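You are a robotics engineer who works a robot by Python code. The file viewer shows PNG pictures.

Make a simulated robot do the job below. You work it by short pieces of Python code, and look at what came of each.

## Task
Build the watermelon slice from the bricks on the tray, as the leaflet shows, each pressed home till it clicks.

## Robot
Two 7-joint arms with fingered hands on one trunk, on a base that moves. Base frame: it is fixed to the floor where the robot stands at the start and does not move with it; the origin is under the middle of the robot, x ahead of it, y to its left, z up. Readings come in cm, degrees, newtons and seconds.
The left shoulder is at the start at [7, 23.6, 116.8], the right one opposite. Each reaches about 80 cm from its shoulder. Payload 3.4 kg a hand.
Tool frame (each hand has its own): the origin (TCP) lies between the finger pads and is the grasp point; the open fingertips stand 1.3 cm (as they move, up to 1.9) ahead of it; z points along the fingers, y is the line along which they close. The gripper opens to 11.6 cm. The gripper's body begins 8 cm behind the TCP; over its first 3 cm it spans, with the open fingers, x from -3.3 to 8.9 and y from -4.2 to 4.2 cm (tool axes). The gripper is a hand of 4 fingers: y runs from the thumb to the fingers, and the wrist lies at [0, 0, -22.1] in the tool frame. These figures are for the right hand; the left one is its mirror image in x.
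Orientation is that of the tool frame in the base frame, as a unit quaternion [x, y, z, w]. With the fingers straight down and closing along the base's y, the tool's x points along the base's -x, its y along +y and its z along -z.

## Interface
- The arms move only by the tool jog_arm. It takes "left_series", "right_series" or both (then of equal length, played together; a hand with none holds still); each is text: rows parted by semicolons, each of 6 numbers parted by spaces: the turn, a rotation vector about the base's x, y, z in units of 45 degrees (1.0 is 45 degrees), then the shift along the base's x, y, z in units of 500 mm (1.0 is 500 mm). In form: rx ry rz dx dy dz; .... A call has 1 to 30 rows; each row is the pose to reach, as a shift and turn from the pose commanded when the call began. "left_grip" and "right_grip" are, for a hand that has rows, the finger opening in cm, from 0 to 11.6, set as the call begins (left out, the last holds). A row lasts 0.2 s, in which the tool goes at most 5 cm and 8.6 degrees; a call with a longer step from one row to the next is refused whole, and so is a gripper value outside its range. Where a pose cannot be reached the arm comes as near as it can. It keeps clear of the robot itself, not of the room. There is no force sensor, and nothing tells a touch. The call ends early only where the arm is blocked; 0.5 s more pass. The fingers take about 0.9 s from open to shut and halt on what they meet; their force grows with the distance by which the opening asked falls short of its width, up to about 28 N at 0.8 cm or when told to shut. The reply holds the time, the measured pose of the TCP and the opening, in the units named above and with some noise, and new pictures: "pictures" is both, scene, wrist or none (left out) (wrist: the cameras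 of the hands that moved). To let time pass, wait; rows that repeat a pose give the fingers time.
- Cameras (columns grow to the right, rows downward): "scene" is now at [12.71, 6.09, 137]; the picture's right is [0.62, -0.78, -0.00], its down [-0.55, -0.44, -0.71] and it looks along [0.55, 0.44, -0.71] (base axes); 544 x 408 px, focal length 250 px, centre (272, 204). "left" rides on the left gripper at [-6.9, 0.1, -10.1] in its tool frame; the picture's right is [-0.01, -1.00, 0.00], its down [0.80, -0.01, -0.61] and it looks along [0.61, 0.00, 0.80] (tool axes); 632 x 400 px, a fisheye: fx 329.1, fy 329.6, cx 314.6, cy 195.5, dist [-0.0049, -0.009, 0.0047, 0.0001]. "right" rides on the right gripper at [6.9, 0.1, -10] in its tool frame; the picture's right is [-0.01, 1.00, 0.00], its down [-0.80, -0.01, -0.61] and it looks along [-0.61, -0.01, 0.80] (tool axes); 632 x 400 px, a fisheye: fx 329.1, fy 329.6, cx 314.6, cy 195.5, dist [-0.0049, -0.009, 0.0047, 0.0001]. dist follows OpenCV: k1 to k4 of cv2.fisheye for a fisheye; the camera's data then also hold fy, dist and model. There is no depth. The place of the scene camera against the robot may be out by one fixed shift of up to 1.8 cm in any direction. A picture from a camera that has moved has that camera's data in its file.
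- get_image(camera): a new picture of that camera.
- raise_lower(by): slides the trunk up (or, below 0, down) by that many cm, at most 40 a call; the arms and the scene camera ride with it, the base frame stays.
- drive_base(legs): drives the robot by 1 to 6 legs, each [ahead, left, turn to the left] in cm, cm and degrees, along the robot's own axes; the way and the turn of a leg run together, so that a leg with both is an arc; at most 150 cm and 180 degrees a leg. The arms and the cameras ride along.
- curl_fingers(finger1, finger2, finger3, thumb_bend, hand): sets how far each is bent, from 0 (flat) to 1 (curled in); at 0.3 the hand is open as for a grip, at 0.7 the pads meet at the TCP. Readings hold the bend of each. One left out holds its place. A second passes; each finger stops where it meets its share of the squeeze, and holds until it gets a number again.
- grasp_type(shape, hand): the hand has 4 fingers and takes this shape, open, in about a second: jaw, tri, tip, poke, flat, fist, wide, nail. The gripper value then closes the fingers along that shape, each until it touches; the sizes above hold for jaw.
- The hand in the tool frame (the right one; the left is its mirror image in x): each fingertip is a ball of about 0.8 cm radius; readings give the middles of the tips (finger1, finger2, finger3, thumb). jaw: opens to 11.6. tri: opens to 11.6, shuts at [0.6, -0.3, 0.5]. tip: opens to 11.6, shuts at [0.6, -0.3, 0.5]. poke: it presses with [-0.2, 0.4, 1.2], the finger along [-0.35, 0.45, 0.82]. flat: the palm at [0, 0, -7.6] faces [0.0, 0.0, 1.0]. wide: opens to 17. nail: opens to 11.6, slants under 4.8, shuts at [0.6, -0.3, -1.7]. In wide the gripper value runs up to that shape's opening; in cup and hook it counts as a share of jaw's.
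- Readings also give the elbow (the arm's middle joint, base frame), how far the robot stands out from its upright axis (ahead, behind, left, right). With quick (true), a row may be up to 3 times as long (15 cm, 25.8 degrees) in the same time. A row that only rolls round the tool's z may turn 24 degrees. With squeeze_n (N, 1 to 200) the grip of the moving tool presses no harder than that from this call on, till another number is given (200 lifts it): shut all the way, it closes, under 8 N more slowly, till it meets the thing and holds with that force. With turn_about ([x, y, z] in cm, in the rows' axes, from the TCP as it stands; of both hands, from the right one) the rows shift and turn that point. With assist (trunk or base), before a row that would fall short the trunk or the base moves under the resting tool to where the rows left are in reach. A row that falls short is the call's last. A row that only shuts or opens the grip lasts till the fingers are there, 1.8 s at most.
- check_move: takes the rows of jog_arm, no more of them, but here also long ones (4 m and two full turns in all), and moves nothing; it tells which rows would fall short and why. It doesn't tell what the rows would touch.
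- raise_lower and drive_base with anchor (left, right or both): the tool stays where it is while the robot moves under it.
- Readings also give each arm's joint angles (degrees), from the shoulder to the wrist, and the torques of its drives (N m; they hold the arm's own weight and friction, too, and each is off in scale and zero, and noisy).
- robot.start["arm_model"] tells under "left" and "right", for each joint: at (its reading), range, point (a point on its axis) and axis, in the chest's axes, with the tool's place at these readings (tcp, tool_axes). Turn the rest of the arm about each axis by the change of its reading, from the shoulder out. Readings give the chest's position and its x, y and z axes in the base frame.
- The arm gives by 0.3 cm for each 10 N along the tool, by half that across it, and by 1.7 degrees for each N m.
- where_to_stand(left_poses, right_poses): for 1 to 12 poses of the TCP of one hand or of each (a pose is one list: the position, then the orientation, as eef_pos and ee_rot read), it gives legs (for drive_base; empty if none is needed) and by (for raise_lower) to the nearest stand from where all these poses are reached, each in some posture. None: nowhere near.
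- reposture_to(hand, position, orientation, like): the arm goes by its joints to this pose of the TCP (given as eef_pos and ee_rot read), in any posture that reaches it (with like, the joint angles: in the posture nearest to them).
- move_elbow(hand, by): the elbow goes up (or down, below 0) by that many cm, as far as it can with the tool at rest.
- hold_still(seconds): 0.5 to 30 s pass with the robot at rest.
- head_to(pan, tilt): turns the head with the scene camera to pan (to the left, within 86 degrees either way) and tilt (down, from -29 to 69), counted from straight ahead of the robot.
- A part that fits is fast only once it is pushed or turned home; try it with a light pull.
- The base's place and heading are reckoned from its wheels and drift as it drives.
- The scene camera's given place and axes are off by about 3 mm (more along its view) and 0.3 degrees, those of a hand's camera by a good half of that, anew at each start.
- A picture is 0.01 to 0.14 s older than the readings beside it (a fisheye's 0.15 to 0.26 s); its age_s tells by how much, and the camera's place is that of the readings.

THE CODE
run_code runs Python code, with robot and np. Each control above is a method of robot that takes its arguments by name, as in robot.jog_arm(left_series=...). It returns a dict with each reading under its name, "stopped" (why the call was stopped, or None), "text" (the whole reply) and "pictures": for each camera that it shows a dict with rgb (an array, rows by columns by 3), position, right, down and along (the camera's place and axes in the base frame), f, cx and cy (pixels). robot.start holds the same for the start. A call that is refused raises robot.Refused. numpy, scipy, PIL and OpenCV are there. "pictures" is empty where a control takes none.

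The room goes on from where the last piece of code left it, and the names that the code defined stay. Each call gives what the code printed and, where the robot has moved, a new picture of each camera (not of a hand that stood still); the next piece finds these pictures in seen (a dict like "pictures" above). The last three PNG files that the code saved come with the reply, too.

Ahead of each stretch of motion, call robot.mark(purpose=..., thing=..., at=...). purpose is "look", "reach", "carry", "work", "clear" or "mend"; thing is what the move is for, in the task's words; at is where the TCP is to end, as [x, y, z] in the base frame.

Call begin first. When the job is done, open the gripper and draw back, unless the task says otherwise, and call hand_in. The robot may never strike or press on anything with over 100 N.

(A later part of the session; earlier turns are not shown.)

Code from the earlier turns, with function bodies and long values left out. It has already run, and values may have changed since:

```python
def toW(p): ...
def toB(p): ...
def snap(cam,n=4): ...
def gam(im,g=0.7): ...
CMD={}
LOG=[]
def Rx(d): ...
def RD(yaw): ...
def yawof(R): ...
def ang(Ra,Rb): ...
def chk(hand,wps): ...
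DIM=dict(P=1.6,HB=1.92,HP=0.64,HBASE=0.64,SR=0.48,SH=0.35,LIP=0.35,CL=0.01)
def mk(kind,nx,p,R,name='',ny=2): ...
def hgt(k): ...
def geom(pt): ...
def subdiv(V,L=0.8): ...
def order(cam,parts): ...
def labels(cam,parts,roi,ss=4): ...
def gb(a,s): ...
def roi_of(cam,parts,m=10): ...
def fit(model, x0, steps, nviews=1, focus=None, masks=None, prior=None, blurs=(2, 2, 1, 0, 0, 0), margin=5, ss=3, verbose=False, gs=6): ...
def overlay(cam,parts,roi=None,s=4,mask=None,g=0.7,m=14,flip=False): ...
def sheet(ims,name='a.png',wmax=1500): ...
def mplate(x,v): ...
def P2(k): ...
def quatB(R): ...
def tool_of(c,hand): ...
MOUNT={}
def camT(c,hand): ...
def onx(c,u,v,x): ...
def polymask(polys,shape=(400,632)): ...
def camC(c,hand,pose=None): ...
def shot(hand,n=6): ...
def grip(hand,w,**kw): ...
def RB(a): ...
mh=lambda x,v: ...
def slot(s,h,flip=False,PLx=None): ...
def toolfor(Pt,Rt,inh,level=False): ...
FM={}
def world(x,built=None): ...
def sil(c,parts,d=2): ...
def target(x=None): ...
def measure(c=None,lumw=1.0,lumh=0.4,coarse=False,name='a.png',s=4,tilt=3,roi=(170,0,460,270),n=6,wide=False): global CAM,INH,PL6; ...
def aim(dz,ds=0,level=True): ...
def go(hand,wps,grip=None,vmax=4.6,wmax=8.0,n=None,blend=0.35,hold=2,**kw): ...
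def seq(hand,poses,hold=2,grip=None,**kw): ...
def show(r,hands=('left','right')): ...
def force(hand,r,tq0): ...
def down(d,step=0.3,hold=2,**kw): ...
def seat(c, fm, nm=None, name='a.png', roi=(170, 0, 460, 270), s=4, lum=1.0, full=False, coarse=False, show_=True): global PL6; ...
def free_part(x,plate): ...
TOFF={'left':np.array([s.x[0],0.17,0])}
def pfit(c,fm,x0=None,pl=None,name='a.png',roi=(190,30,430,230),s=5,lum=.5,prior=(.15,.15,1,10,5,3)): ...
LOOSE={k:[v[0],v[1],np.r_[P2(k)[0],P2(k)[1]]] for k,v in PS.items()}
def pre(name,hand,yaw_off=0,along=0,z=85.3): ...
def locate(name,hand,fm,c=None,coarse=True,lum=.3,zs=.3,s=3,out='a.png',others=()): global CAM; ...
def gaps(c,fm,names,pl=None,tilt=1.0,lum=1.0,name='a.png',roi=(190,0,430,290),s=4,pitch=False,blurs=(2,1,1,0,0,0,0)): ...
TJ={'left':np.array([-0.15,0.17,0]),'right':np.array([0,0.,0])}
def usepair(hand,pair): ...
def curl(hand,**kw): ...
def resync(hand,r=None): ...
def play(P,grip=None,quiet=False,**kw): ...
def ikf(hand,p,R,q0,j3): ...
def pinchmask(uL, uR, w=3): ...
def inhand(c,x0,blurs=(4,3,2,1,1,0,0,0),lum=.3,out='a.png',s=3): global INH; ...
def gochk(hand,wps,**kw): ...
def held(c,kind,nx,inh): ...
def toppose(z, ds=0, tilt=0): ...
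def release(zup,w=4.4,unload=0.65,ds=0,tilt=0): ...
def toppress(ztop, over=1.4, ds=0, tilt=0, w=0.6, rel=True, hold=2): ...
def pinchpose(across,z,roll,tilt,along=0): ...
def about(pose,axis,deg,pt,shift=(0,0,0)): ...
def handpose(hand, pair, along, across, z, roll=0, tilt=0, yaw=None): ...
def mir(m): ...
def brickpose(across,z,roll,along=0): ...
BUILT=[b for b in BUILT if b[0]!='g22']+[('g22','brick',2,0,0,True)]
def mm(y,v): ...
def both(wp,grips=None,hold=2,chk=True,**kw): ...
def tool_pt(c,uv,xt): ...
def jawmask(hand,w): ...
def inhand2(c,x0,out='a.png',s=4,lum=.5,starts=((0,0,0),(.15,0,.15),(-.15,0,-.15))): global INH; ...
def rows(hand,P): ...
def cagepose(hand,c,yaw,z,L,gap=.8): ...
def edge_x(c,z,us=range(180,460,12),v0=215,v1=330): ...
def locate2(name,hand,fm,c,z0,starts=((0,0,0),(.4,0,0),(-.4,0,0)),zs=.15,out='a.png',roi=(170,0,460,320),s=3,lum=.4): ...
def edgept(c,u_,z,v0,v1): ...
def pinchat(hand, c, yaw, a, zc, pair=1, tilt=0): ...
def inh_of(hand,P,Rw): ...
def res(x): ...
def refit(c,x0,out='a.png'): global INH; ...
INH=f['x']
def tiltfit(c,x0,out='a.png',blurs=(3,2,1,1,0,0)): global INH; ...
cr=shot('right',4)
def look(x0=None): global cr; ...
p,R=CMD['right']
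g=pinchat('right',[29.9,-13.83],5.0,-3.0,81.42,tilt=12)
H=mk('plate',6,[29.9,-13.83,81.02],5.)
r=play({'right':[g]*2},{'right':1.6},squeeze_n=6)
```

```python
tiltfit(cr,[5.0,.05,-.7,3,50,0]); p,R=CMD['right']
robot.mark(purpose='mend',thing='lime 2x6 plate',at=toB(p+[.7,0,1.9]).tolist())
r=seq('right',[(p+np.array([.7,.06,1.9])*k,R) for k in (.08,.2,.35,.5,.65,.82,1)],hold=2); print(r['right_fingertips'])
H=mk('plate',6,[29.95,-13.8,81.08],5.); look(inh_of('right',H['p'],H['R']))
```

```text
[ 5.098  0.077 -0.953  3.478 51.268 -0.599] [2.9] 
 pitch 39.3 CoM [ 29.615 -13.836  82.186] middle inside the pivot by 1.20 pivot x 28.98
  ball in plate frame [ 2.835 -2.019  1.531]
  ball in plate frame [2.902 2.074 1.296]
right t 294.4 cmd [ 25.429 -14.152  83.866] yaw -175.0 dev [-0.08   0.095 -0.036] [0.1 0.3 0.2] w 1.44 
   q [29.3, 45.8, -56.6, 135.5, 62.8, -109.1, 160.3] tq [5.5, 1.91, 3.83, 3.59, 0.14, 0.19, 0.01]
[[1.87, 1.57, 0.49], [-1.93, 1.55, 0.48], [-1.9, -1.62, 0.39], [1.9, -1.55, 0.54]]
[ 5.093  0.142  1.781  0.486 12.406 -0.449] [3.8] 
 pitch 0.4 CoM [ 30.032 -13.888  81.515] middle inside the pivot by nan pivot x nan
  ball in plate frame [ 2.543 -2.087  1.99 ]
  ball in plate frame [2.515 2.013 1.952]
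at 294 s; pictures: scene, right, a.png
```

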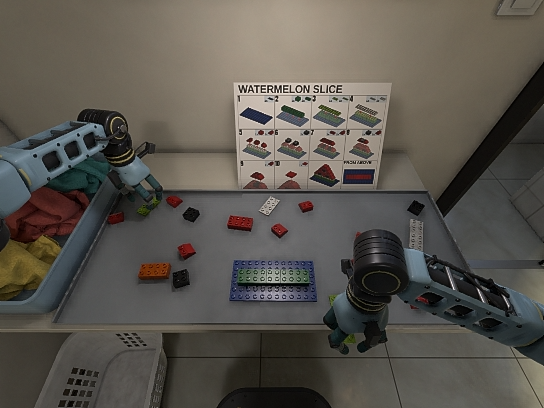

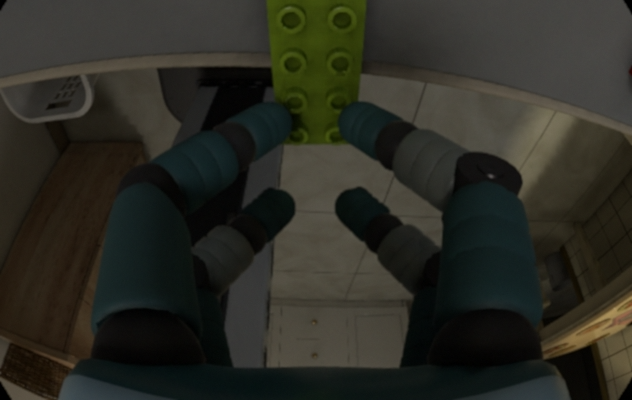

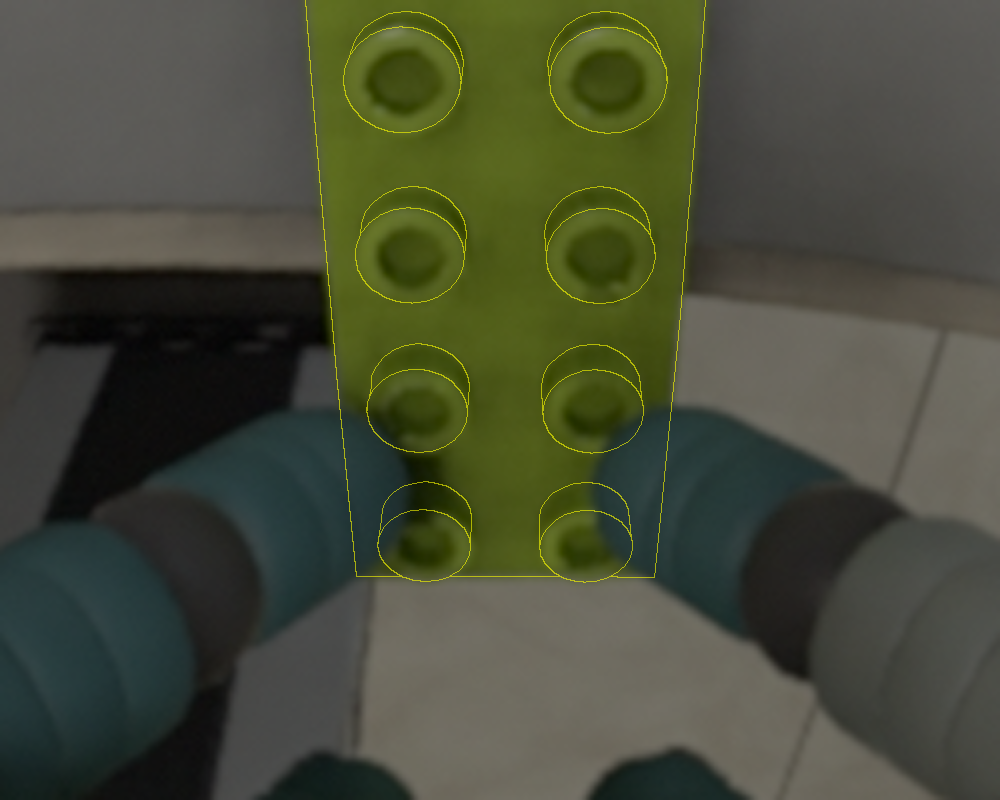

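```python
import inspect
for i,r in enumerate(LOG):
    if i<75: continue
    h='right'
    p=toW(np.array(r[h+'_eef_pos']))
    ft=r[h+'_fingertips']
    print(i,round(r['time_s'],1),r[h+'_shape'],np.round(p,2),r[h+'_gripper_width'],ft,r[h+'_bend'])
```

```text
1.58], [-1.88, 2.56, -1.68], [-1.99, -2.61, -1.71], [1.88, -2.68, -1.7]] [0.61, 0.61, 0.61, 0.48]
101 220.7 nail [ 50.98 -10.03  80.08] 2.2 [[1.98, 1.94, -1.82], [-1.91, 1.86, -1.82], [-1.85, -1.92, -1.65], [1.91, -1.85, -1.76]] [0.67, 0.67, 0.67, 0.48]
102 221.3 nail [51.03 -9.99 80.18] 2.04 [[1.85, 1.79, -1.83], [-1.97, 1.77, -1.93], [-1.86, -1.71, -1.86], [1.84, -1.66, -1.83]] [0.69, 0.69, 0.7, 0.48]
103 222.9 nail [51.15 -9.82 79.85] 2.8 [[1.96, 2.18, -1.8], [-1.87, 2.2, -1.82], [-1.96, -2.16, -1.77], [1.9, -2.24, -1.76]] [0.64, 0.64, 0.65, 0.48]
104 223.8 nail [ 51.09 -10.11  80.57] 2.81 [[1.94, 2.18, -1.68], [-1.87, 2.2, -1.82], [-1.96, -2.16, -1.77], [1.85, -2.3, -1.67]] [0.64, 0.64, 0.64, 0.48]
105 225.1 nail [ 50.93 -10.02  80.05] 2.55 [[1.89, 2.13, -1.73], [-1.84, 2.13, -1.78], [-1.95, -2.03, -1.82], [1.74, -2.1, -1.8]] [0.66, 0.66, 0.66, 0.48]
106 226.3 nail [ 50.98 -10.09  80.75] 2.47 [[1.88, 1.98, -1.78], [-1.92, 1.96, -1.64], [-1.88, -2.04, -1.65], [1.81, -2.01, -1.77]] [0.66, 0.66, 0.66, 0.48]
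107 227.0 nail [ 50.96 -10.04  80.23] 2.52 [[1.88, 1.98, -1.78], [-1.92, 1.96, -1.64], [-1.88, -2.04, -1.65], [1.81, -2.01, -1.77]] [0.66, 0.66, 0.66, 0.48]
108 228.3 nail [50.95 -9.7  80.18] 1.23 [[1.94, 0.99, -2.08], [-1.97, 1.01, -2.04], [-1.95, -0.99, -2.09], [1.83, -1.23, -2.05]] [0.74, 0.75, 0.75, 0.48]
109 229.4 nail [ 51.02 -10.13  81.04] 1.29 [[1.93, 1.44, -1.76], [-1.93, 1.43, -1.79], [-1.93, -1.35, -1.78], [1.93, -1.41, -1.83]] [0.72, 0.72, 0.72, 0.48]
110 231.3 nail [51.2  -9.97 80.03] 2.93 [[1.91, 2.34, -1.64], [-1.93, 2.36, -1.72], [-1.91, -2.33, -1.71], [1.92, -2.24, -1.79]] [0.63, 0.64, 0.64, 0.48]
111 232.5 nail [51.3  -9.94 80.25] 2.09 [[1.91, 1.84, -1.8], [-1.88, 1.85, -1.79], [-1.89, -1.71, -1.82], [1.89, -1.85, -1.77]] [0.68, 0.68, 0.69, 0.48]
112 232.8 nail [51.3  -9.94 80.26] 2.05 [[1.91, 1.84, -1.8], [-1.88, 1.85, -1.79], [-1.89, -1.71, -1.82], [1.89, -1.85, -1.77]] [0.68, 0.69, 0.69, 0.48]
113 234.5 nail [51.22 -9.81 81.25] 1.66 [[1.89, 1.59, -1.78], [-1.93, 1.71, -1.59], [-1.92, -1.59, -1.65], [1.93, -1.6, -1.81]] [0.7, 0.7, 0.7, 0.48]
114 235.4 nail [51.09 -9.95 80.51] 1.68 [[1.89, 1.59, -1.78], [-1.9, 1.6, -1.76], [-1.96, -1.62, -1.83], [1.93, -1.6, -1.81]] [0.7, 0.7, 0.71, 0.48]
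115 236.4 nail [ 51.06 -10.09  80.42] 1.61 [[1.88, 1.39, -1.89], [-1.88, 1.41, -1.89], [-1.9, -1.34, -1.88], [1.81, -1.42, -1.86]] [0.71, 0.72, 0.72, 0.48]
116 238.0 nail [51.12 -9.93 81.45] 0.96 [[1.92, 1.3, -1.82], [-1.89, 1.21, -1.78], [-1.94, -1.2, -1.8], [1.87, -1.31, -1.66]] [0.72, 0.73, 0.73, 0.48]
117 239.8 nail [ 51.11 -10.05  80.07] 3.03 [[1.91, 2.46, -1.69], [-1.83, 2.28, -1.68], [-1.86, -2.33, -1.67], [1.95, -2.3, -1.73]] [0.63, 0.63, 0.63, 0.48]
118 242.2 nail [51.15 -9.97 80.4 ] 0.7 [[1.92, 1.0, -1.93], [-1.94, 1.04, -1.87], [-1.87, -1.0, -1.93], [1.94, -1.13, -1.95]] [0.74, 0.74, 0.74, 0.48]
119 243.4 nail [ 51.16 -10.1   81.57] 0.77 [[1.88, 1.01, -1.76], [-1.83, 1.07, -1.76], [-1.9, -1.11, -1.8], [1.83, -1.19, -1.85]] [0.73, 0.73, 0.74, 0.48]
120 244.5 nail [ 51.07 -10.17  82.7 ] 0.87 [[1.97, 1.19, -1.82], [-1.92, 1.24, -1.82], [-1.97, -1.17, -1.79], [1.83, -1.19, -1.85]] [0.73, 0.73, 0.73, 0.48]
121 245.4 nail [50.11 -8.91 85.69] 0.88 [[1.97, 1.19, -1.82], [-1.92, 1.24, -1.82], [-1.97, -1.17, -1.79], [1.83, -1.19, -1.85]] [0.73, 0.73, 0.73, 0.48]
122 249.3 jaw [50.04 -9.04 83.64] 2.43 [[1.9, 2.08, 0.49], [-1.95, 2.17, 0.46], [-1.9, -2.15, 0.48], [1.83, -2.15, 0.53]] [0.61, 0.61, 0.61, 0.62]
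123 250.2 jaw [50.08 -8.61 82.32] 2.5 [[1.9, 2.08, 0.49], [-1.95, 2.17, 0.46], [-1.9, -2.15, 0.48], [1.83, -2.15, 0.53]] [0.61, 0.61, 0.61, 0.61]
124 255.3 jaw [ 36.93 -13.65  82.32] 2.51 [[1.85, 1.99, 0.52], [-1.88, 1.99, 0.47], [-1.9, -2.15, 0.48], [1.95, -2.16, 0.47]] [0.61, 0.62, 0.61, 0.62]
125 257.1 jaw [ 54.51 -12.04  83.97] 3.53 [[1.9, 2.58, 0.55], [-1.89, 2.57, 0.58], [-1.94, -2.49, 0.53], [1.95, -2.6, 0.51]] [0.58, 0.58, 0.58, 0.58]
126 258.0 fingers [ 54.52 -12.02  83.94] 1.02 [[1.83, 1.27, 0.46], [-1.89, 2.57, 0.58], [-1.94, -2.49, 0.53], [1.92, -1.26, 0.49]] [0.67, 0.58, 0.58, 0.67]
127 261.9 fingers [ 35.22 -13.72  82.18] 1.0 [[1.83, 1.27, 0.46], [-1.89, 2.57, 0.58], [-1.94, -2.49, 0.53], [1.92, -1.26, 0.49]] [0.67, 0.58, 0.57, 0.67]
128 263.5 fingers [ 32.51 -13.69  82.36] 1.01 [[1.83, 1.27, 0.46], [-1.89, 2.57, 0.58], [-1.94, -2.49, 0.53], [1.92, -1.26, 0.49]] [0.67, 0.58, 0.57, 0.67]
129 264.4 fingers [ 32.59 -13.68  83.99] 1.0 [[1.83, 1.27, 0.46], [-1.89, 2.57, 0.58], [-1.94, -2.49, 0.53], [1.92, -1.26, 0.49]] [0.67, 0.58, 0.57, 0.67]
130 265.6 jaw [ 26.32 -15.58  83.98] 4.34 [[1.88, 3.02, 0.42], [-1.93, 2.94, 0.47], [-1.93, -3.02, 0.53], [1.87, -2.98, 0.5]] [0.55, 0.55, 0.55, 0.55]
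131 267.3 jaw [ 24.42 -16.05  81.71] 4.34 [[1.88, 3.02, 0.42], [-1.93, 2.94, 0.47], [-1.93, -3.02, 0.53], [1.87, -2.98, 0.5]] [0.55, 0.55, 0.55, 0.55]
132 267.9 jaw [ 24.65 -16.04  81.72] 4.34 [[1.88, 3.02, 0.42], [-1.93, 2.94, 0.47], [-1.93, -3.02, 0.53], [1.87, -2.98, 0.5]] [0.55, 0.55, 0.55, 0.55]
133 270.1 jaw [ 24.87 -15.97  81.61] 0.0 [[1.9, 0.68, 0.51], [-1.97, 0.53, 0.37], [-1.96, -0.54, 0.38], [1.98, -0.45, 0.4]] [0.71, 0.71, 0.71, 0.7]
134 271.3 jaw [ 24.87 -15.97  81.61] 0.35 [[1.91, 0.97, 0.52], [-1.88, 1.0, 0.48], [-1.93, -1.06, 0.47], [1.96, -1.0, 0.52]] [0.68, 0.68, 0.68, 0.69]
135 272.0 jaw [ 24.87 -15.97  81.61] 0.93 [[1.89, 1.36, 0.55], [-1.93, 1.35, 0.4], [-1.94, -1.33, 0.55], [1.91, -1.24, 0.53]] [0.67, 0.66, 0.67, 0.67]
136 272.8 jaw [ 24.87 -15.97  81.61] 1.34 [[1.86, 1.56, 0.51], [-1.98, 1.38, 0.46], [-1.87, -1.59, 0.49], [1.89, -1.51, 0.45]] [0.65, 0.65, 0.65, 0.66]
137 273.3 jaw [ 24.87 -15.97  81.61] 1.34 [[1.86, 1.56, 0.51], [-1.98, 1.38, 0.46], [-1.87, -1.59, 0.49], [1.89, -1.51, 0.45]] [0.65, 0.65, 0.65, 0.66]
138 274.4 jaw [ 24.87 -15.97  81.61] 1.86 [[1.87, 1.75, 0.45], [-1.95, 1.75, 0.49], [-1.9, -1.88, 0.51], [1.93, -1.82, 0.46]] [0.63, 0.63, 0.63, 0.64]
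139 275.4 jaw [ 24.87 -15.97  81.61] 2.39 [[1.9, 2.13, 0.53], [-1.9, 2.1, 0.48], [-1.93, -2.13, 0.49], [1.89, -2.16, 0.52]] [0.61, 0.61, 0.61, 0.62]
140 275.9 jaw [ 24.87 -15.97  81.61] 2.39 [[1.9, 2.13, 0.53], [-1.9, 2.1, 0.48], [-1.93, -2.13, 0.49], [1.89, -2.16, 0.52]] [0.61, 0.61, 0.61, 0.62]
141 278.8 jaw [ 24.74 -14.78  81.53] 3.35 [[1.91, 2.58, 0.53], [-1.9, 2.54, 0.52], [-1.94, -2.58, 0.49], [1.82, -2.45, 0.48]] [0.58, 0.58, 0.58, 0.59]
142 280.1 jaw [ 24.59 -13.55  81.65] 4.23 [[1.94, 2.96, 0.54], [-1.88, 3.0, 0.39], [-1.9, -2.99, 0.46], [1.91, -3.04, 0.53]] [0.55, 0.55, 0.55, 0.56]
143 281.1 jaw [ 24.94 -14.3   81.9 ] 4.23 [[1.94, 2.96, 0.54], [-1.88, 3.0, 0.39], [-1.9, -2.99, 0.46], [1.91, -3.04, 0.53]] [0.55, 0.55, 0.55, 0.56]
144 282.9 jaw [ 24.93 -14.31  81.92] 2.4 [[1.86, 2.01, 0.53], [-1.98, 1.9, 0.43], [-1.91, -2.03, 0.39], [1.93, -2.1, 0.49]] [0.62, 0.62, 0.62, 0.62]
145 285.3 jaw [ 25.4  -14.04  83.29] 2.41 [[1.86, 2.01, 0.53], [-1.87, 2.05, 0.4], [-1.91, -1.99, 0.54], [1.93, -2.1, 0.49]] [0.61, 0.61, 0.62, 0.62]
146 286.6 jaw [ 24.96 -14.1   81.67] 3.6 [[1.89, 2.6, 0.52], [-1.85, 2.61, 0.51], [-1.9, -2.56, 0.46], [1.94, -2.71, 0.57]] [0.57, 0.57, 0.57, 0.58]
147 287.8 jaw [ 24.96 -14.1   81.68] 2.98 [[1.92, 2.22, 0.48], [-1.97, 2.16, 0.4], [-1.85, -2.1, 0.38], [1.85, -2.34, 0.32]] [0.61, 0.61, 0.61, 0.59]
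148 288.8 jaw [ 24.91 -14.09  82.19] 3.07 [[1.92, 2.27, 0.37], [-1.92, 2.27, 0.41], [-1.93, -2.3, 0.36], [1.85, -2.34, 0.32]] [0.6, 0.6, 0.6, 0.6]
149 289.7 jaw [ 24.97 -14.24  82.95] 3.16 [[1.92, 2.27, 0.37], [-1.92, 2.27, 0.41], [-1.93, -2.3, 0.36], [1.89, -2.33, 0.48]] [0.6, 0.6, 0.6, 0.59]
150 291.0 jaw [ 24.63 -14.2   81.79] 3.81 [[1.84, 2.69, 0.35], [-1.97, 2.68, 0.36], [-1.94, -2.71, 0.41], [1.88, -2.59, 0.43]] [0.57, 0.57, 0.57, 0.57]
151 292.3 jaw [ 24.49 -14.28  81.99] 1.66 [[1.92, 1.48, 0.37], [-1.84, 1.52, 0.34], [-1.94, -1.55, 0.49], [1.85, -1.51, 0.42]] [0.65, 0.65, 0.65, 0.65]
152 294.4 jaw [ 25.35 -14.06  83.83] 1.44 [[1.87, 1.57, 0.49], [-1.93, 1.55, 0.48], [-1.9, -1.62, 0.39], [1.9, -1.55, 0.54]] [0.65, 0.65, 0.64, 0.65]
at 294 s; pictures: none, as the robot has not moved
```

```python
from PIL import Image
cs=snap('scene',4); cr=shot('right',4); cl=shot('left',4)
Image.fromarray(cs['rgb']).resize((1088,816),Image.LANCZOS).save('a.png')
Image.fromarray(cr['rgb']).resize((1264,800),Image.LANCZOS).save('b.png')
Image.fromarray(cl['rgb']).resize((1264,800),Image.LANCZOS).save('c.png')
print(LOG[-1]['text'])
```

```text
time_s: 294.4
left_eef_pos: [63.23, 84.63, 84.94]
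left_ee_rot: [0.086, 0.996, 0.0, -0.002]
left_gripper_width: 4.6
left_shape: jaw
left_bend: [0.54, 0.54, 0.54, 0.54]
left_fingertips: [[-1.9, 3.09, 0.46], [1.92, 3.13, 0.52], [1.88, -3.11, 0.48], [-1.83, -3.12, 0.51]]
left_joint angles: [83.3, 37.3, -98.2, 47.7, -85.8, 77.3, -106.2]
left_joint torques: [15.29, 0.46, 4.23, -1.17, 0.05, -0.12, 0.14]
left_elbow: [34.05, 78.08, 113.83]
right_eef_pos: [44.45, 27.02, 83.83]
right_ee_rot: [0.976, 0.19, -0.105, 0.019]
right_gripper_width: 1.44
right_shape: jaw
right_bend: [0.65, 0.65, 0.64, 0.65]
right_fingertips: [[1.87, 1.57, 0.49], [-1.93, 1.55, 0.48], [-1.9, -1.62, 0.39], [1.9, -1.55, 0.54]]
right_joint angles: [29.3, 45.8, -56.6, 135.5, 62.8, -109.1, 160.3]
right_joint torques: [5.5, 1.91, 3.83, 3.59, 0.14, 0.19, 0.01]
right_elbow: [45.7, -0.97, 99.66]
right joints allow a turn about the tool's z of: [10.0, -340.0]
trunk travel left (down, up): [-67.5, 26.5]
robot x, y, heading: [16.12, 33.15, 16.8]
stands out: [69.3, 26.3, 44.3, 48.8]
chest position: [16.22, 33.42, 116.92]
chest axes: [[0.9572, 0.2893, -0.0027], [-0.2893, 0.9572, -0.0004], [0.0025, 0.0011, 1.0]]
head pan, tilt: [0.0, 49.9]
at 294 s; pictures: a.png, b.png, c.png
```

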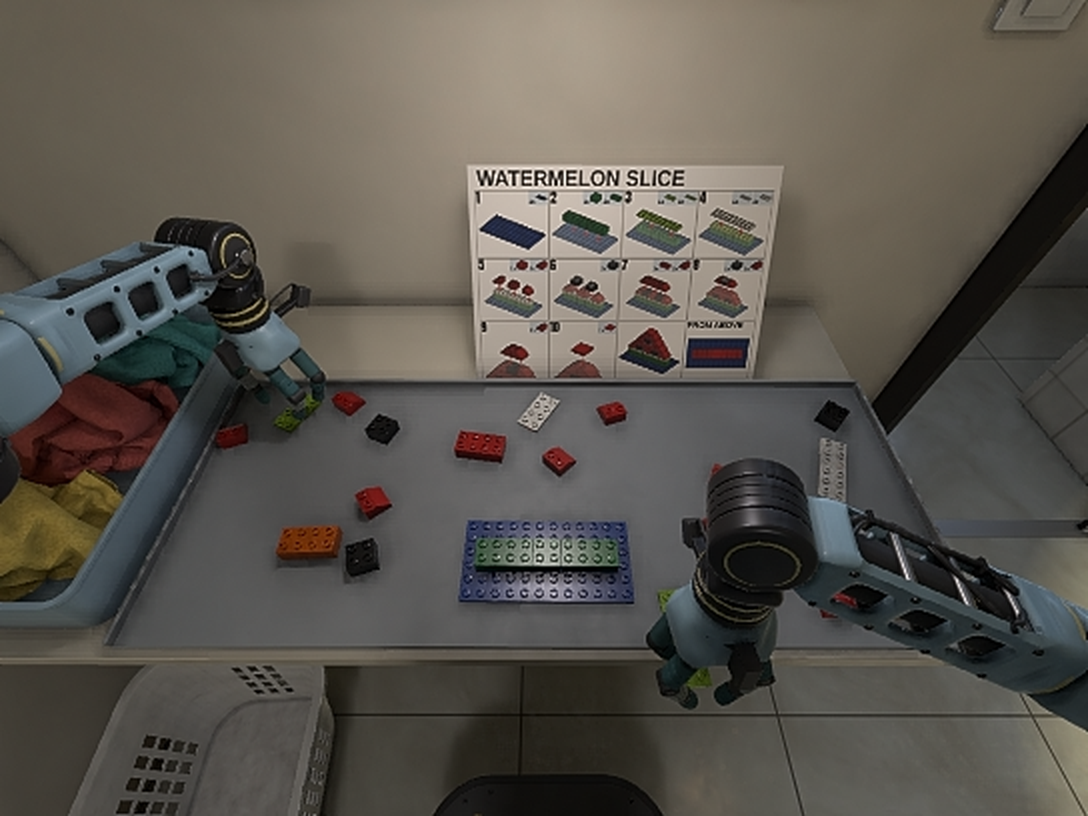

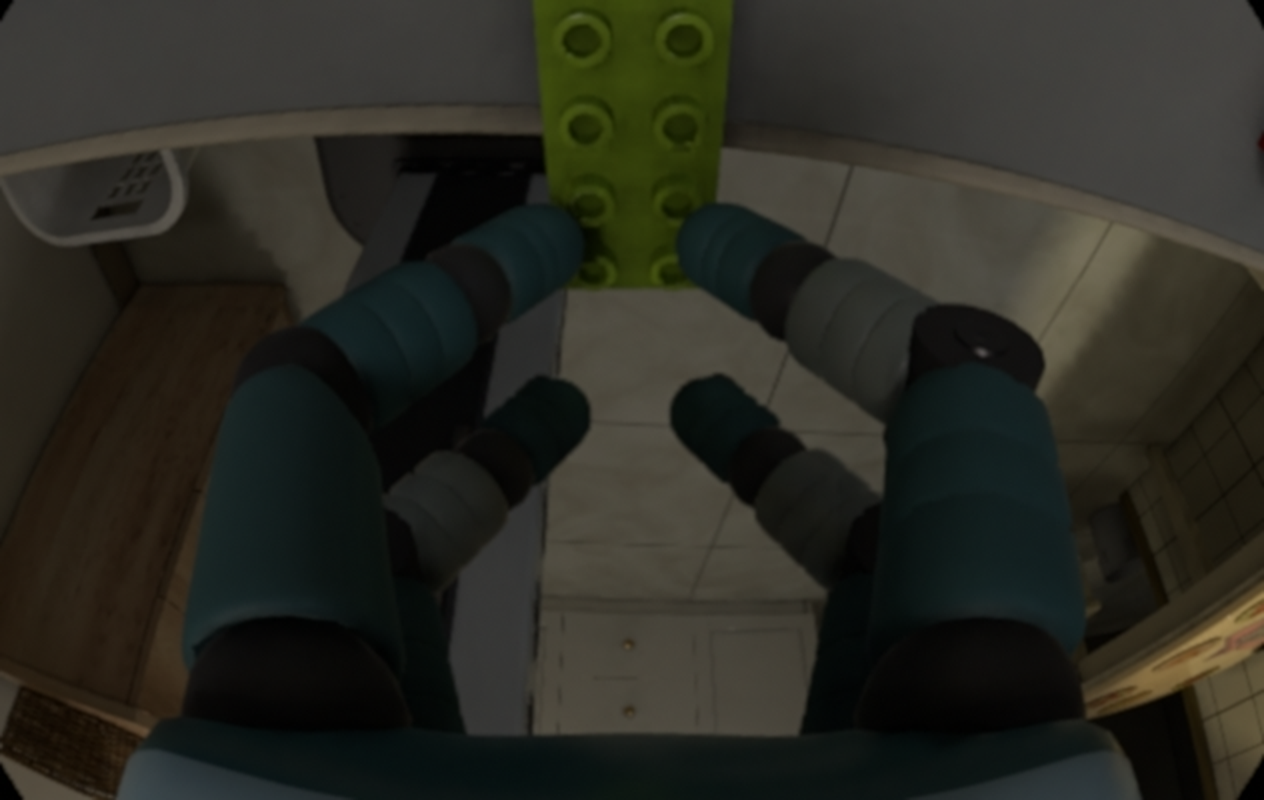

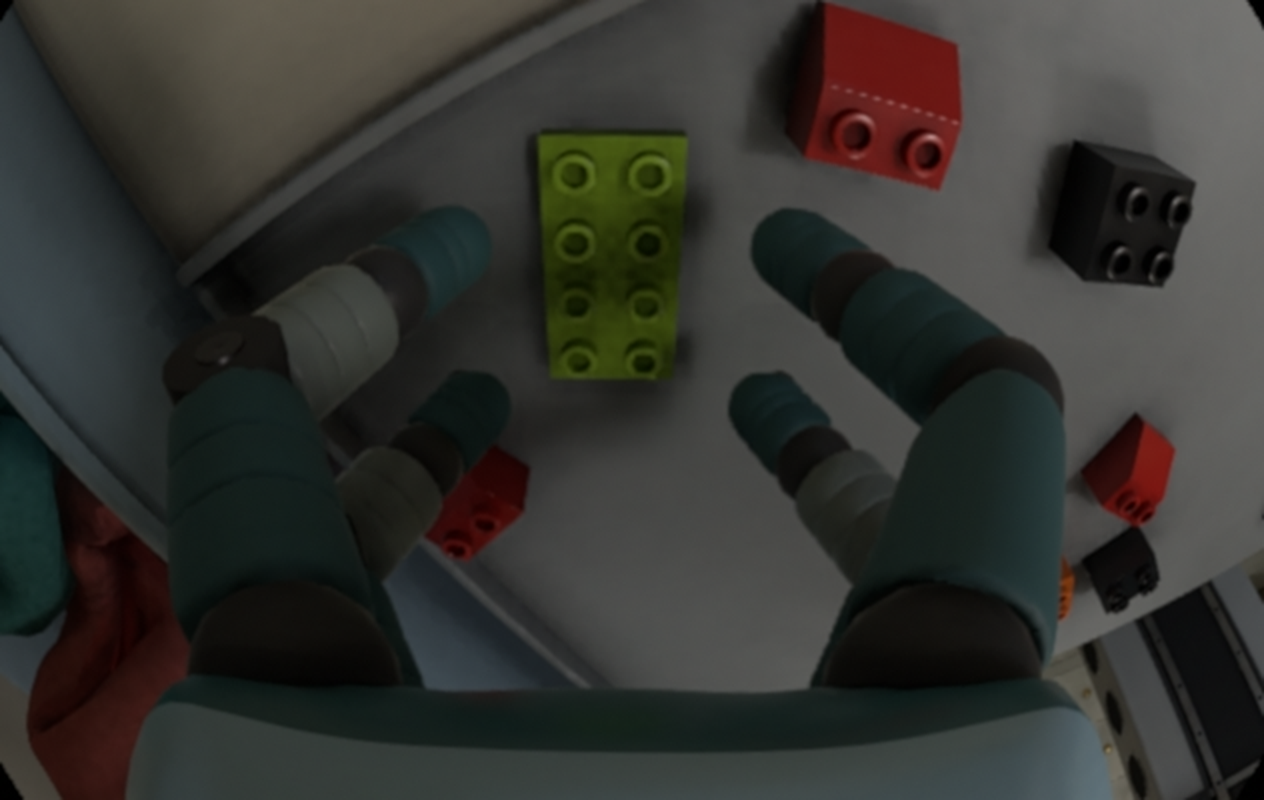

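```python
for i,r in enumerate(LOG[:101]):
    for h in ('left','right'):
        if i>0 and np.allclose(r[h+'_eef_pos'],LOG[i-1][h+'_eef_pos'],atol=0.05) and abs(r[h+'_gripper_width']-LOG[i-1][h+'_gripper_width'])<0.05: continue
        p=toW(np.array(r[h+'_eef_pos'])); ft=np.array(r[h+'_fingertips'])
        if p[2]<88: print(i,round(r['time_s'],1),h[0],r[h+'_shape'],np.round(p,2),r[h+'_gripper_width'],'y',ft[:,1],'z',ft[:,2])
```

```text
jaw [39.63 41.16 85.26] 4.58 y [ 3.15  3.12 -3.14 -3.03] z [0.55 0.54 0.44 0.47]
26 51.8 l jaw [39.47 41.24 82.25] 4.58 y [ 3.15  3.12 -3.14 -3.03] z [0.55 0.54 0.44 0.47]
27 53.3 l jaw [39.48 41.09 82.62] 1.75 y [ 2.24  2.03 -1.83 -1.81] z [0.65 0.56 0.6  0.58]
28 54.5 l jaw [39.56 41.05 85.46] 1.82 y [ 1.97  1.87 -1.57 -1.44] z [0.57 0.57 0.34 0.46]
29 58.7 l jaw [37.81 -4.43 84.15] 1.82 y [ 1.97  1.87 -1.57 -1.44] z [0.57 0.57 0.34 0.46]
30 60.3 l jaw [37.76 -4.4  83.09] 1.86 y [ 1.97  1.87 -1.57 -1.44] z [0.57 0.57 0.34 0.46]
31 62.0 l jaw [38.1  -4.49 85.8 ] 4.42 y [ 3.02  3.   -2.97 -3.03] z [0.49 0.57 0.5  0.36]
32 65.1 l jaw [37.98 -4.45 84.62] 0.82 y [ 1.09  1.18 -1.1  -1.04] z [0.43 0.44 0.39 0.44]
33 66.1 l jaw [37.92 -4.56 85.45] 0.79 y [ 1.09  1.18 -1.1  -1.04] z [0.43 0.44 0.39 0.44]
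35 70.3 l jaw [53.41 17.89 87.58] 5.99 y [ 3.78  3.8  -3.76 -3.8 ] z [0.5  0.39 0.47 0.37]
36 73.0 l tri [53.39 17.81 85.54] 4.52 y [ 3.1   3.09 -3.05 -3.01] z [0.58 0.48 0.42 0.52]
37 73.9 l tri [53.65 18.21 85.33] 4.58 y [ 3.1   3.09 -3.05 -3.09] z [0.58 0.48 0.42 0.42]
38 74.8 l fingers [53.66 18.19 85.33] 0.0 y [ 0.94  3.09 -3.05 -0.57] z [0.4  0.48 0.42 0.41]
39 76.0 l tri [54.15 19.29 85.03] 4.55 y [ 3.08  3.09 -3.05 -3.15] z [0.47 0.48 0.42 0.54]
40 77.2 l tri [54.25 19.15 82.13] 4.55 y [ 3.08  3.09 -3.05 -3.15] z [0.47 0.48 0.42 0.54]
41 78.6 l fingers [54.1  19.21 82.49] 2.12 y [ 2.48  3.09 -3.05 -1.16] z [0.64 0.48 0.42 0.51]
43 81.3 l fingers [54.19 19.32 85.72] 2.09 y [ 3.48  4.27 -3.05 -0.19] z [0.92 0.49 0.42 0.1 ]
44 82.5 l fingers [54.32 19.22 82.57] 2.08 y [ 3.46  4.27 -3.05  0.03] z [0.84 0.49 0.42 0.04]
45 83.8 l fingers [54.35 19.17 82.61] 2.75 y [ 1.99  4.27 -3.05 -2.18] z [0.59 0.49 0.42 0.48]
46 84.9 l fingers [54.25 19.21 85.94] 2.43 y [ 1.83  4.27 -3.05 -2.06] z [0.48 0.49 0.42 0.47]
47 86.8 l tri [54.08 19.18 82.15] 4.51 y [ 3.08  3.12 -3.05 -3.1 ] z [0.43 0.5  0.42 0.42]
48 88.0 l tri [54.11 19.25 82.51] 1.5 y [ 2.13  1.4  -1.64 -1.76] z [0.65 0.45 0.47 0.63]
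49 89.1 l fingers [54.09 19.29 82.52] 2.52 y [ 2.12  3.25 -3.2  -1.9 ] z [0.57 0.45 0.52 0.57]
50 90.7 l fingers [54.15 19.22 85.83] 2.34 y [ 2.    3.34 -3.41 -1.77] z [0.49 0.56 0.5  0.46]
51 93.3 l fingers [38.42  2.38 85.53] 2.33 y [ 2.    3.34 -3.41 -1.77] z [0.49 0.56 0.5  0.46]
52 94.6 l fingers [38.14  2.54 85.1 ] 2.33 y [ 2.    3.34 -3.41 -1.77] z [0.49 0.56 0.5  0.46]
53 96.1 l fingers [38.11  2.58 84.56] 2.33 y [ 2.    3.34 -3.41 -1.77] z [0.49 0.56 0.5  0.46]
54 98.2 l fingers [38.06  2.59 83.15] 2.33 y [ 2.    3.37 -3.51 -1.77] z [0.49 0.48 0.4  0.46]
55 100.0 l tri [38.29  2.62 86.1 ] 4.42 y [ 2.96  3.04 -3.02 -2.95] z [0.51 0.49 0.47 0.46]
56 103.7 l tri [38.59  2.37 84.7 ] 0.72 y [ 0.52  0.35 -0.49 -0.49] z [0.11 0.19 0.24 0.13]
57 104.8 l tri [38.33  2.5  86.15] 0.43 y [ 1.08  1.18 -1.09 -1.1 ] z [0.48 0.52 0.48 0.49]
58 105.7 l tri [38.44  2.4  86.4 ] 4.23 y [ 2.94  2.97 -3.05 -3.  ] z [0.55 0.58 0.48 0.46]
59 107.4 l tri [37.48  2.17 87.55] 4.23 y [ 2.97  2.97 -3.05 -3.  ] z [0.54 0.58 0.48 0.46]
60 108.5 l tri [37.15  2.21 84.49] 4.23 y [ 2.97  2.97 -3.05 -3.  ] z [0.54 0.58 0.48 0.46]
61 110.0 l tri [37.21  2.08 84.72] 1.55 y [ 2.1   1.38 -1.   -1.9 ] z [0.52 0.46 0.55 0.45]
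62 112.0 l tri [37.13  1.97 85.52] 0.0 y [ 0.53  0.43 -0.43 -0.38] z [0.39 0.57 0.32 0.16]
63 113.3 l tri [37.21  2.14 87.47] 0.0 y [0.38 0.71 0.4  0.28] z [ 0.56  0.56  0.03 -0.23]
64 114.6 l tri [36.43  2.19 87.55] 4.5 y [ 3.    3.15 -3.11 -3.11] z [0.39 0.54 0.37 0.52]
65 119.6 l jaw [35.71 -0.77 87.41] 4.28 y [ 3.02  3.01 -2.97 -2.99] z [0.54 0.48 0.48 0.53]
65 119.6 r jaw [36.81 -7.96 86.8 ] 1.32 y [ 1.39  1.46 -1.41 -1.51] z [0.5  0.51 0.48 0.52]
66 122.3 l jaw [35.49 -0.66 84.03] 4.29 y [ 3.02  3.01 -2.97 -2.99] z [0.54 0.48 0.48 0.53]
66 122.3 r jaw [36.92 -7.72 83.52] 1.42 y [ 1.39  1.57 -1.51 -1.51] z [0.5  0.51 0.37 0.52]
67 124.0 l jaw [35.51 -0.68 84.03] 4.42 y [ 3.02  3.15 -2.97 -2.99] z [0.54 0.48 0.48 0.53]
67 124.0 r jaw [37.18 -7.79 83.61] 0.84 y [ 1.1   1.37 -0.77 -1.22] z [0.52 0.56 0.13 0.47]
68 129.3 l jaw [35.44 -0.84 84.  ] 0.7 y [-0.23  2.48 -0.93 -0.85] z [-0.04  0.42  0.56  0.45]
69 136.7 l jaw [36.11 -0.99 84.56] 0.7 y [-0.23  2.48 -0.93 -0.83] z [-0.04  0.42  0.56  0.35]
69 136.7 r jaw [37.17 -7.82 83.61] 0.9 y [ 1.17  1.37 -0.77 -1.22] z [0.41 0.56 0.13 0.47]
70 142.3 l jaw [36.49 -0.96 85.2 ] 0.69 y [-0.23  2.48 -0.79 -0.83] z [-0.04  0.42  0.54  0.35]
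71 150.9 l jaw [37.3  -0.83 84.89] 0.61 y [-0.31  2.7  -0.69 -0.76] z [-0.11  0.58  0.42  0.44]
72 158.2 l jaw [37.02 -0.99 84.36] 0.83 y [-0.38  2.7  -0.69 -0.59] z [-0.32  0.58  0.42  0.31]
73 170.5 l jaw [38.02 -1.92 86.65] 5.56 y [ 3.61  3.68 -3.68 -3.72] z [0.47 0.47 0.53 0.42]
74 172.8 l jaw [38.16 -1.56 85.33] 0.62 y [ 0.98  1.09 -0.51 -1.15] z [0.42 0.42 0.2  0.52]
75 178.0 l jaw [38.07 -1.74 87.77] 0.54 y [ 0.98  1.1  -1.13 -1.15] z [0.42 0.57 0.52 0.52]
75 178.0 r jaw [37.02 -7.85 85.84] 0.84 y [ 1.2   1.23 -1.19 -1.19] z [0.43 0.47 0.47 0.38]
76 181.4 l jaw [60.09 35.75 84.82] 4.6 y [ 3.09  3.13 -3.11 -3.12] z [0.46 0.52 0.48 0.51]
76 181.4 r jaw [51.08 -9.73 84.41] 4.59 y [ 3.14  3.07 -3.06 -3.18] z [0.44 0.47 0.45 0.32]
77 182.6 l jaw [60.06 35.79 84.91] 4.6 y [ 3.09  3.13 -3.11 -3.12] z [0.46 0.52 0.48 0.51]
77 182.6 r jaw [51.21 -9.63 82.15] 4.67 y [ 3.14  3.07 -3.17 -3.18] z [0.44 0.47 0.47 0.32]
78 184.4 r jaw [51.2  -9.66 82.53] 1.11 y [ 1.69  1.54 -1.29 -1.23] z [0.42 0.48 0.49 0.48]
79 186.3 l jaw [60.11 35.72 84.91] 4.6 y [ 3.09  3.13 -3.11 -3.12] z [0.46 0.52 0.48 0.51]
79 186.3 r jaw [51.32 -9.7  83.53] 0.02 y [ 0.74  0.7  -0.41 -0.39] z [0.5  0.39 0.49 0.39]
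80 187.7 r jaw [51.29 -9.67 85.53] 0.02 y [ 0.74  0.7  -0.38 -0.39] z [0.5  0.39 0.48 0.39]
81 191.0 r nail [51.31 -9.66 85.51] 4.18 y [ 2.62  2.76 -2.69 -2.76] z [-1.46 -1.51 -1.46 -1.53]
82 192.7 r nail [ 50.95 -10.05  80.39] 4.17 y [ 2.62  2.76 -2.69 -2.76] z [-1.46 -1.51 -1.46 -1.53]
83 193.2 r nail [50.97 -9.98 80.24] 4.18 y [ 2.62  2.76 -2.69 -2.76] z [-1.46 -1.51 -1.46 -1.53]
84 194.7 r nail [ 50.93 -10.1   80.31] 1.62 y [ 1.73  1.68 -1.75 -1.48] z [-1.72 -1.64 -1.68 -1.82]
85 196.0 r nail [50.84 -9.91 81.78] 0.0 y [ 0.62  0.63 -0.59 -0.59] z [-1.85 -1.79 -1.85 -1.72]
86 197.7 r nail [ 50.89 -10.03  85.16] 0.0 y [ 0.29  0.4  -0.42 -0.43] z [-1.94 -1.92 -1.92 -2.04]
87 201.8 r jaw [ 50.8  -10.01  84.  ] 3.91 y [ 2.72  2.8  -2.75 -2.79] z [0.35 0.47 0.47 0.5 ]
88 202.8 r jaw [50.85 -9.95 82.15] 3.98 y [ 2.72  2.77 -2.77 -2.79] z [0.35 0.39 0.5  0.5 ]
89 204.2 l jaw [59.99 35.78 84.86] 4.6 y [ 3.09  3.13 -3.11 -3.12] z [0.46 0.52 0.48 0.51]
89 204.2 r jaw [51.01 -9.95 82.38] 2.55 y [ 1.59  1.71 -1.71 -1.86] z [0.23 0.35 0.32 0.43]
90 205.4 l jaw [60.07 35.79 84.86] 4.6 y [ 3.09  3.13 -3.11 -3.12] z [0.46 0.52 0.48 0.51]
90 205.4 r jaw [ 51.09 -10.08  82.17] 3.84 y [ 2.71  2.66 -2.69 -2.69] z [0.46 0.51 0.37 0.48]
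91 206.3 l jaw [59.98 35.64 85.04] 4.6 y [ 3.09  3.13 -3.11 -3.12] z [0.46 0.52 0.48 0.51]
91 206.3 r jaw [ 51.01 -10.    82.52] 2.17 y [ 2.01  1.95 -2.04 -1.84] z [0.52 0.48 0.41 0.48]
92 207.9 r jaw [50.91 -9.94 82.26] 3.82 y [ 2.64  2.55 -2.62 -2.78] z [0.4  0.38 0.37 0.41]
93 209.3 l jaw [60.11 35.64 84.83] 4.6 y [ 3.09  3.13 -3.11 -3.12] z [0.46 0.52 0.48 0.51]
93 209.3 r fingers [50.93 -9.92 82.26] 3.37 y [ 2.46  2.48 -2.55 -2.43] z [0.38 0.41 0.4  0.41]
94 210.3 r fingers [50.93 -9.92 82.26] 3.06 y [ 2.32  2.44 -2.35 -2.15] z [0.45 0.42 0.45 0.45]
95 211.2 r fingers [50.94 -9.91 82.28] 2.86 y [ 2.32  2.29 -2.35 -2.02] z [0.45 0.43 0.45 0.36]
96 212.3 r fingers [51.01 -9.88 82.18] 2.74 y [ 2.32  2.09 -2.35 -1.81] z [0.45 0.4  0.45 0.42]
97 213.5 r jaw [50.86 -9.91 85.39] 4.36 y [ 2.89  2.93 -2.9  -2.95] z [0.42 0.37 0.44 0.44]
98 217.8 r nail [50.95 -9.89 82.67] 3.72 y [ 2.58  2.61 -2.61 -2.63] z [-1.58 -1.55 -1.71 -1.73]
99 219.1 r nail [50.97 -9.97 80.08] 3.68 y [ 2.58  2.61 -2.61 -2.59] z [-1.58 -1.55 -1.71 -1.58]
100 219.8 l jaw [60.06 35.79 84.96] 4.6 y [ 3.09  3.13 -3.11 -3.12] z [0.46 0.52 0.48 0.51]
at 294 s; pictures: none, as the robot has not moved
```

```python
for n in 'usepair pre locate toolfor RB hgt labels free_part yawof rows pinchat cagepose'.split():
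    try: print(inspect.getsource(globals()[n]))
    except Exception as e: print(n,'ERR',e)
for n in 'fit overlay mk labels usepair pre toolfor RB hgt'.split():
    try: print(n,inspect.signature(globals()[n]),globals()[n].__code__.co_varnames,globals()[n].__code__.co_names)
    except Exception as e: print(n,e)
print(DIM); print(mk('brick',2,[0,0,0],0)); print(mk('slope',2,[0,0,0],0)); print(TOFF,TJ,MOUNT,BUILT,LOOSE,INH)
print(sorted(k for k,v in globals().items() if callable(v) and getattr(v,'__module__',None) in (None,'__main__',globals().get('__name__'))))
```

```text
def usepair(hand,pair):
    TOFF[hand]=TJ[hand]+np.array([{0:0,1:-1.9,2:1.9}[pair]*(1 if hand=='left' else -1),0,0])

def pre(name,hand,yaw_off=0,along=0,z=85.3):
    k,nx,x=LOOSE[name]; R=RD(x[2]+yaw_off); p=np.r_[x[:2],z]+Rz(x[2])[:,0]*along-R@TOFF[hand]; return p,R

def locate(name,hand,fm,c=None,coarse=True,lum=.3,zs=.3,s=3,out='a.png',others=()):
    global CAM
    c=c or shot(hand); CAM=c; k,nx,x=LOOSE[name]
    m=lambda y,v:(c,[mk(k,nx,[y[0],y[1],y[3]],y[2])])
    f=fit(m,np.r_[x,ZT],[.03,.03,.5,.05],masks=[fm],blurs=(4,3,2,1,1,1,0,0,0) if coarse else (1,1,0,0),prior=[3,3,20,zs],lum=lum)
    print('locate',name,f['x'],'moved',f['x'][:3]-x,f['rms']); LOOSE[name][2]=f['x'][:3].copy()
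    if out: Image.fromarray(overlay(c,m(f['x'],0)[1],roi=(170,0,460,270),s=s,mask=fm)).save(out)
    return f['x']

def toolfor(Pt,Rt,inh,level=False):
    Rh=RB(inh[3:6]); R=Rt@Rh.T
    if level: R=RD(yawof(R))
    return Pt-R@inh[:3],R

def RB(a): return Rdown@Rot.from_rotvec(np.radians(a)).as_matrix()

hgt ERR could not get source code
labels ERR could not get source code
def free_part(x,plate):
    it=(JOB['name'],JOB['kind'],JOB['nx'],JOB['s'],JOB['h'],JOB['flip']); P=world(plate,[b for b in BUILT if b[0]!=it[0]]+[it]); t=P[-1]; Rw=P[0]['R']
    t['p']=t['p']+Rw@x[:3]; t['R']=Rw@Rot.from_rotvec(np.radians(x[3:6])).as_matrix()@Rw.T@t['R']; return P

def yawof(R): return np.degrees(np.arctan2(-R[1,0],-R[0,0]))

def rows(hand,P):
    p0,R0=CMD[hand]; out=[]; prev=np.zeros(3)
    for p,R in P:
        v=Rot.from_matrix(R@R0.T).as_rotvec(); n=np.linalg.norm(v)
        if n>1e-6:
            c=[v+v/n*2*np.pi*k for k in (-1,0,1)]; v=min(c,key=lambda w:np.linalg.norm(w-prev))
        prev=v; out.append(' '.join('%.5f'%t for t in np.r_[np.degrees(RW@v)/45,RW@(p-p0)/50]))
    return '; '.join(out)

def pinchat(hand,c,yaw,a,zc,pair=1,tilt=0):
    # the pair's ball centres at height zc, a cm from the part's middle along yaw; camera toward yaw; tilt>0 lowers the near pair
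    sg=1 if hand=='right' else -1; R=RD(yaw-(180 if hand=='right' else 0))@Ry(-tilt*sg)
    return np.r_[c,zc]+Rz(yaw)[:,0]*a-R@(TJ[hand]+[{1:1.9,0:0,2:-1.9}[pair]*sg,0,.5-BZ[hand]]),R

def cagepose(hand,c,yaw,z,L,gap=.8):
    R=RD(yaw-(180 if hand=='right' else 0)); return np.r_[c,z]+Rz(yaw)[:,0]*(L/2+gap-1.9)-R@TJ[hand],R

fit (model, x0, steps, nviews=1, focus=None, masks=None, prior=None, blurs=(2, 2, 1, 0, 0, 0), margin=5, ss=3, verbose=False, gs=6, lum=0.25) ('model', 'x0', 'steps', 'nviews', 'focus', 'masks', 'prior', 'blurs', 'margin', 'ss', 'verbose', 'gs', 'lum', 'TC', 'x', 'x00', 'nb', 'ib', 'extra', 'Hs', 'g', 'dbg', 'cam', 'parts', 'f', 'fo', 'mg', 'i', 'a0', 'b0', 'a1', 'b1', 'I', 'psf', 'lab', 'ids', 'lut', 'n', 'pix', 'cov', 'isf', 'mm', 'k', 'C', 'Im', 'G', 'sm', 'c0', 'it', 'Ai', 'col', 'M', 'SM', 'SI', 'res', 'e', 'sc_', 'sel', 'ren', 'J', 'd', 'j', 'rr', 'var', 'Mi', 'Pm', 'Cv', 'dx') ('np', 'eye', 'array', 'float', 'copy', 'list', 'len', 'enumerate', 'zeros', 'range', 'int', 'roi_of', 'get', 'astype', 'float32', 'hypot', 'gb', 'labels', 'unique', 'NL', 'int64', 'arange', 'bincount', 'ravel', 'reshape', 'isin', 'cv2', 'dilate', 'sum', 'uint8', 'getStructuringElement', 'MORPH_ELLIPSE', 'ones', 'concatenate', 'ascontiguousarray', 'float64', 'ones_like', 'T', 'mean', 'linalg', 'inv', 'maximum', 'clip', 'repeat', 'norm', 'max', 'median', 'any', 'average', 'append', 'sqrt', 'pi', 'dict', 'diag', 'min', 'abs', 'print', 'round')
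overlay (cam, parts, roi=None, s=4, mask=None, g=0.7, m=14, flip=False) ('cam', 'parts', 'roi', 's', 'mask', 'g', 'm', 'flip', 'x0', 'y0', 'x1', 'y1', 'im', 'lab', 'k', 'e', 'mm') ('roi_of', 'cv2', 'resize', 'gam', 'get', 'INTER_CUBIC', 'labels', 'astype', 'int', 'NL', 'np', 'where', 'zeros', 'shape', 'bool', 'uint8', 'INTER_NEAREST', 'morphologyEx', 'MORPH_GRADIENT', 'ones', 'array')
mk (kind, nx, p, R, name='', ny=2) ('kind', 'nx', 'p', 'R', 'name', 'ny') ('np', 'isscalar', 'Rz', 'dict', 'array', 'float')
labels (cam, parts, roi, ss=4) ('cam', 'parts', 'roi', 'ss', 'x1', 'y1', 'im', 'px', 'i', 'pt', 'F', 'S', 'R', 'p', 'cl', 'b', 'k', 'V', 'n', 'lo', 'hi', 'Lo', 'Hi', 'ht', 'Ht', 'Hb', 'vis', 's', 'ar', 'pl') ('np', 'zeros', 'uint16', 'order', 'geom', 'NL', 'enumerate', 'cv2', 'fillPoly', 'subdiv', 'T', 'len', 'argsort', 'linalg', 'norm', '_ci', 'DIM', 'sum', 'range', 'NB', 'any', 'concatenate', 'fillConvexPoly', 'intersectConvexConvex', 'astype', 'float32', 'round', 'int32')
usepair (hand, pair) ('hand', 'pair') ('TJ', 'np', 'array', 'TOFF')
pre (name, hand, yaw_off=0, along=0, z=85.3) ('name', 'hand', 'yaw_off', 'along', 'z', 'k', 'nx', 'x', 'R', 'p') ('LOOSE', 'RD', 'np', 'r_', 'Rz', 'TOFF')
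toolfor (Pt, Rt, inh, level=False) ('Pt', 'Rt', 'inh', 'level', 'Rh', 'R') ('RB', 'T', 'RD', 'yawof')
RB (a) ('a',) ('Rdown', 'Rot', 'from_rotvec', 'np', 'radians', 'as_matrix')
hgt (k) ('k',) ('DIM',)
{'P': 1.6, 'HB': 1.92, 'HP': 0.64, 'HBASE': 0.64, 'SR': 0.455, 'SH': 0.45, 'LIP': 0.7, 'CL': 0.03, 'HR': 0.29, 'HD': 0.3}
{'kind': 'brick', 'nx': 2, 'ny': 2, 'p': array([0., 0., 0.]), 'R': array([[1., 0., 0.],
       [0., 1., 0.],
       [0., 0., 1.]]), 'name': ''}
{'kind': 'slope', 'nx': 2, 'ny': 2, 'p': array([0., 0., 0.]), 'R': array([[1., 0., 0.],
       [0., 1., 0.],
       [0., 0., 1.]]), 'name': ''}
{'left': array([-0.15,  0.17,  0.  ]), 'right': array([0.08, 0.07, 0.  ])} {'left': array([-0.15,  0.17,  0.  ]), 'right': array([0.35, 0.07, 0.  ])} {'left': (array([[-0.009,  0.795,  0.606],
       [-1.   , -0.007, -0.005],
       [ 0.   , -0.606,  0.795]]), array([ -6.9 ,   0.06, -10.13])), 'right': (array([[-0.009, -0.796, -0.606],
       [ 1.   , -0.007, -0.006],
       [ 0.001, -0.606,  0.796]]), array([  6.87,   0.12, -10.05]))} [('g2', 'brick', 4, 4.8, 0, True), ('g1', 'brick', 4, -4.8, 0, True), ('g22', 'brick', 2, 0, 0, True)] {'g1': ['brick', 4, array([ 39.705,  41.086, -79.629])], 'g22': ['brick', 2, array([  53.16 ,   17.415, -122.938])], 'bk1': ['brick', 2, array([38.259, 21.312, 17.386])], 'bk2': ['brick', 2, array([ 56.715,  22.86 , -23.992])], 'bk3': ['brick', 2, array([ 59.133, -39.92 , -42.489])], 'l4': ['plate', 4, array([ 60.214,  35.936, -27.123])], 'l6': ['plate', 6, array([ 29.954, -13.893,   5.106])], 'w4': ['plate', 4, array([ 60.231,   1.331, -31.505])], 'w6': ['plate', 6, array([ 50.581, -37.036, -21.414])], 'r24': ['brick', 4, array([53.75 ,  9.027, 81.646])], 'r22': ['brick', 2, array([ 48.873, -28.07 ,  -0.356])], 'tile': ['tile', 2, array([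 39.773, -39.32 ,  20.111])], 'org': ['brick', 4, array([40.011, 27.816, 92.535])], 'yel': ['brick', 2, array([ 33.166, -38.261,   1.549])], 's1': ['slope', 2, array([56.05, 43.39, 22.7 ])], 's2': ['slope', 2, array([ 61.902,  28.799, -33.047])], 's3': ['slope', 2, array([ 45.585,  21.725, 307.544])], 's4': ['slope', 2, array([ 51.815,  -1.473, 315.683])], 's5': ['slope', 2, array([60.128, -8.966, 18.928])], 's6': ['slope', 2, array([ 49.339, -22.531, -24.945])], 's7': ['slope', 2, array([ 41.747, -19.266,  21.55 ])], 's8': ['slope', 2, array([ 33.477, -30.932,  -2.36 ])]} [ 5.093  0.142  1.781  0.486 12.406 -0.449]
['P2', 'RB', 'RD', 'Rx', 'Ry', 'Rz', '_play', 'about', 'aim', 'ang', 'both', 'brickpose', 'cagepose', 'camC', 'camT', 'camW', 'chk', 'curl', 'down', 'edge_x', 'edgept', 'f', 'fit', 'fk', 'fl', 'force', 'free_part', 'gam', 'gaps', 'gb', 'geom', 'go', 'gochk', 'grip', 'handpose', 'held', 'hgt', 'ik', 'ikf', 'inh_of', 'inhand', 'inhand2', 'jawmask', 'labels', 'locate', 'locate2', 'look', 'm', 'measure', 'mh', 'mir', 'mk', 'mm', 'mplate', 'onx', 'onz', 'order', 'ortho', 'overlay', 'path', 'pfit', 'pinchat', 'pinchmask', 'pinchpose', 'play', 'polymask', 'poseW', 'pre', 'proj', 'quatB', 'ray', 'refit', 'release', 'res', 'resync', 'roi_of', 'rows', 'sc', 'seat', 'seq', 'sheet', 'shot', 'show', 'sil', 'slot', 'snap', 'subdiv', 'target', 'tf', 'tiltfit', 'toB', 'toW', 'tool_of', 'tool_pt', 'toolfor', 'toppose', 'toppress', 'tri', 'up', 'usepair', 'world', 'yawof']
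at 294 s; pictures: none, as the robot has not moved
```

```python
usepair('right',1)
JOB=dict(hand='right',shape='pinch',name='r22',kind='brick',nx=2,s=0,h=3.2,flip=False)
g=pre('r22','right',yaw_off=-90,z=85.6)
print(g[0],yawof(g[1]))
robot.mark(purpose='reach',thing='red 2x2 brick',at=toB(g[0]-[0,0,3.2]).tolist())
p,R=CMD['right']
r=gochk('right',[(p+[1.5,-1,4],RD(-170)),(g[0]+[-2,1,2.6],RD(-98)),g],grip=4.6,squeeze_n=200,hold=3)
c=shot('right'); x=locate2('r22','right',FM['right','jawopen'],c,81.0,roi=(150,0,480,320))
Image.fromarray(gam(c['rgb'])).resize((1264,800),Image.LANCZOS).save('b.png')
```

```text
[ 48.789 -30.319  85.6  ] -90.35588809355015
right t 298.4 cmd [ 48.789 -30.319  85.6  ] yaw -90.4 dev [-0.2  -0.04 -0.13] [ 0.2  0.1 -0.3] w 4.51 
   q [48.5, 54.2, -51.5, 95.6, 67.6, -94.7, 33.0] tq [10.87, 2.71, 5.33, 2.67, 0.0, 0.08, 0.12]
locate r22 [ 48.601 -27.6    -0.326  81.128] moved [-0.271  0.47   0.03 ] [1.7]
at 298 s; pictures: scene, right, a.png, b.png
```

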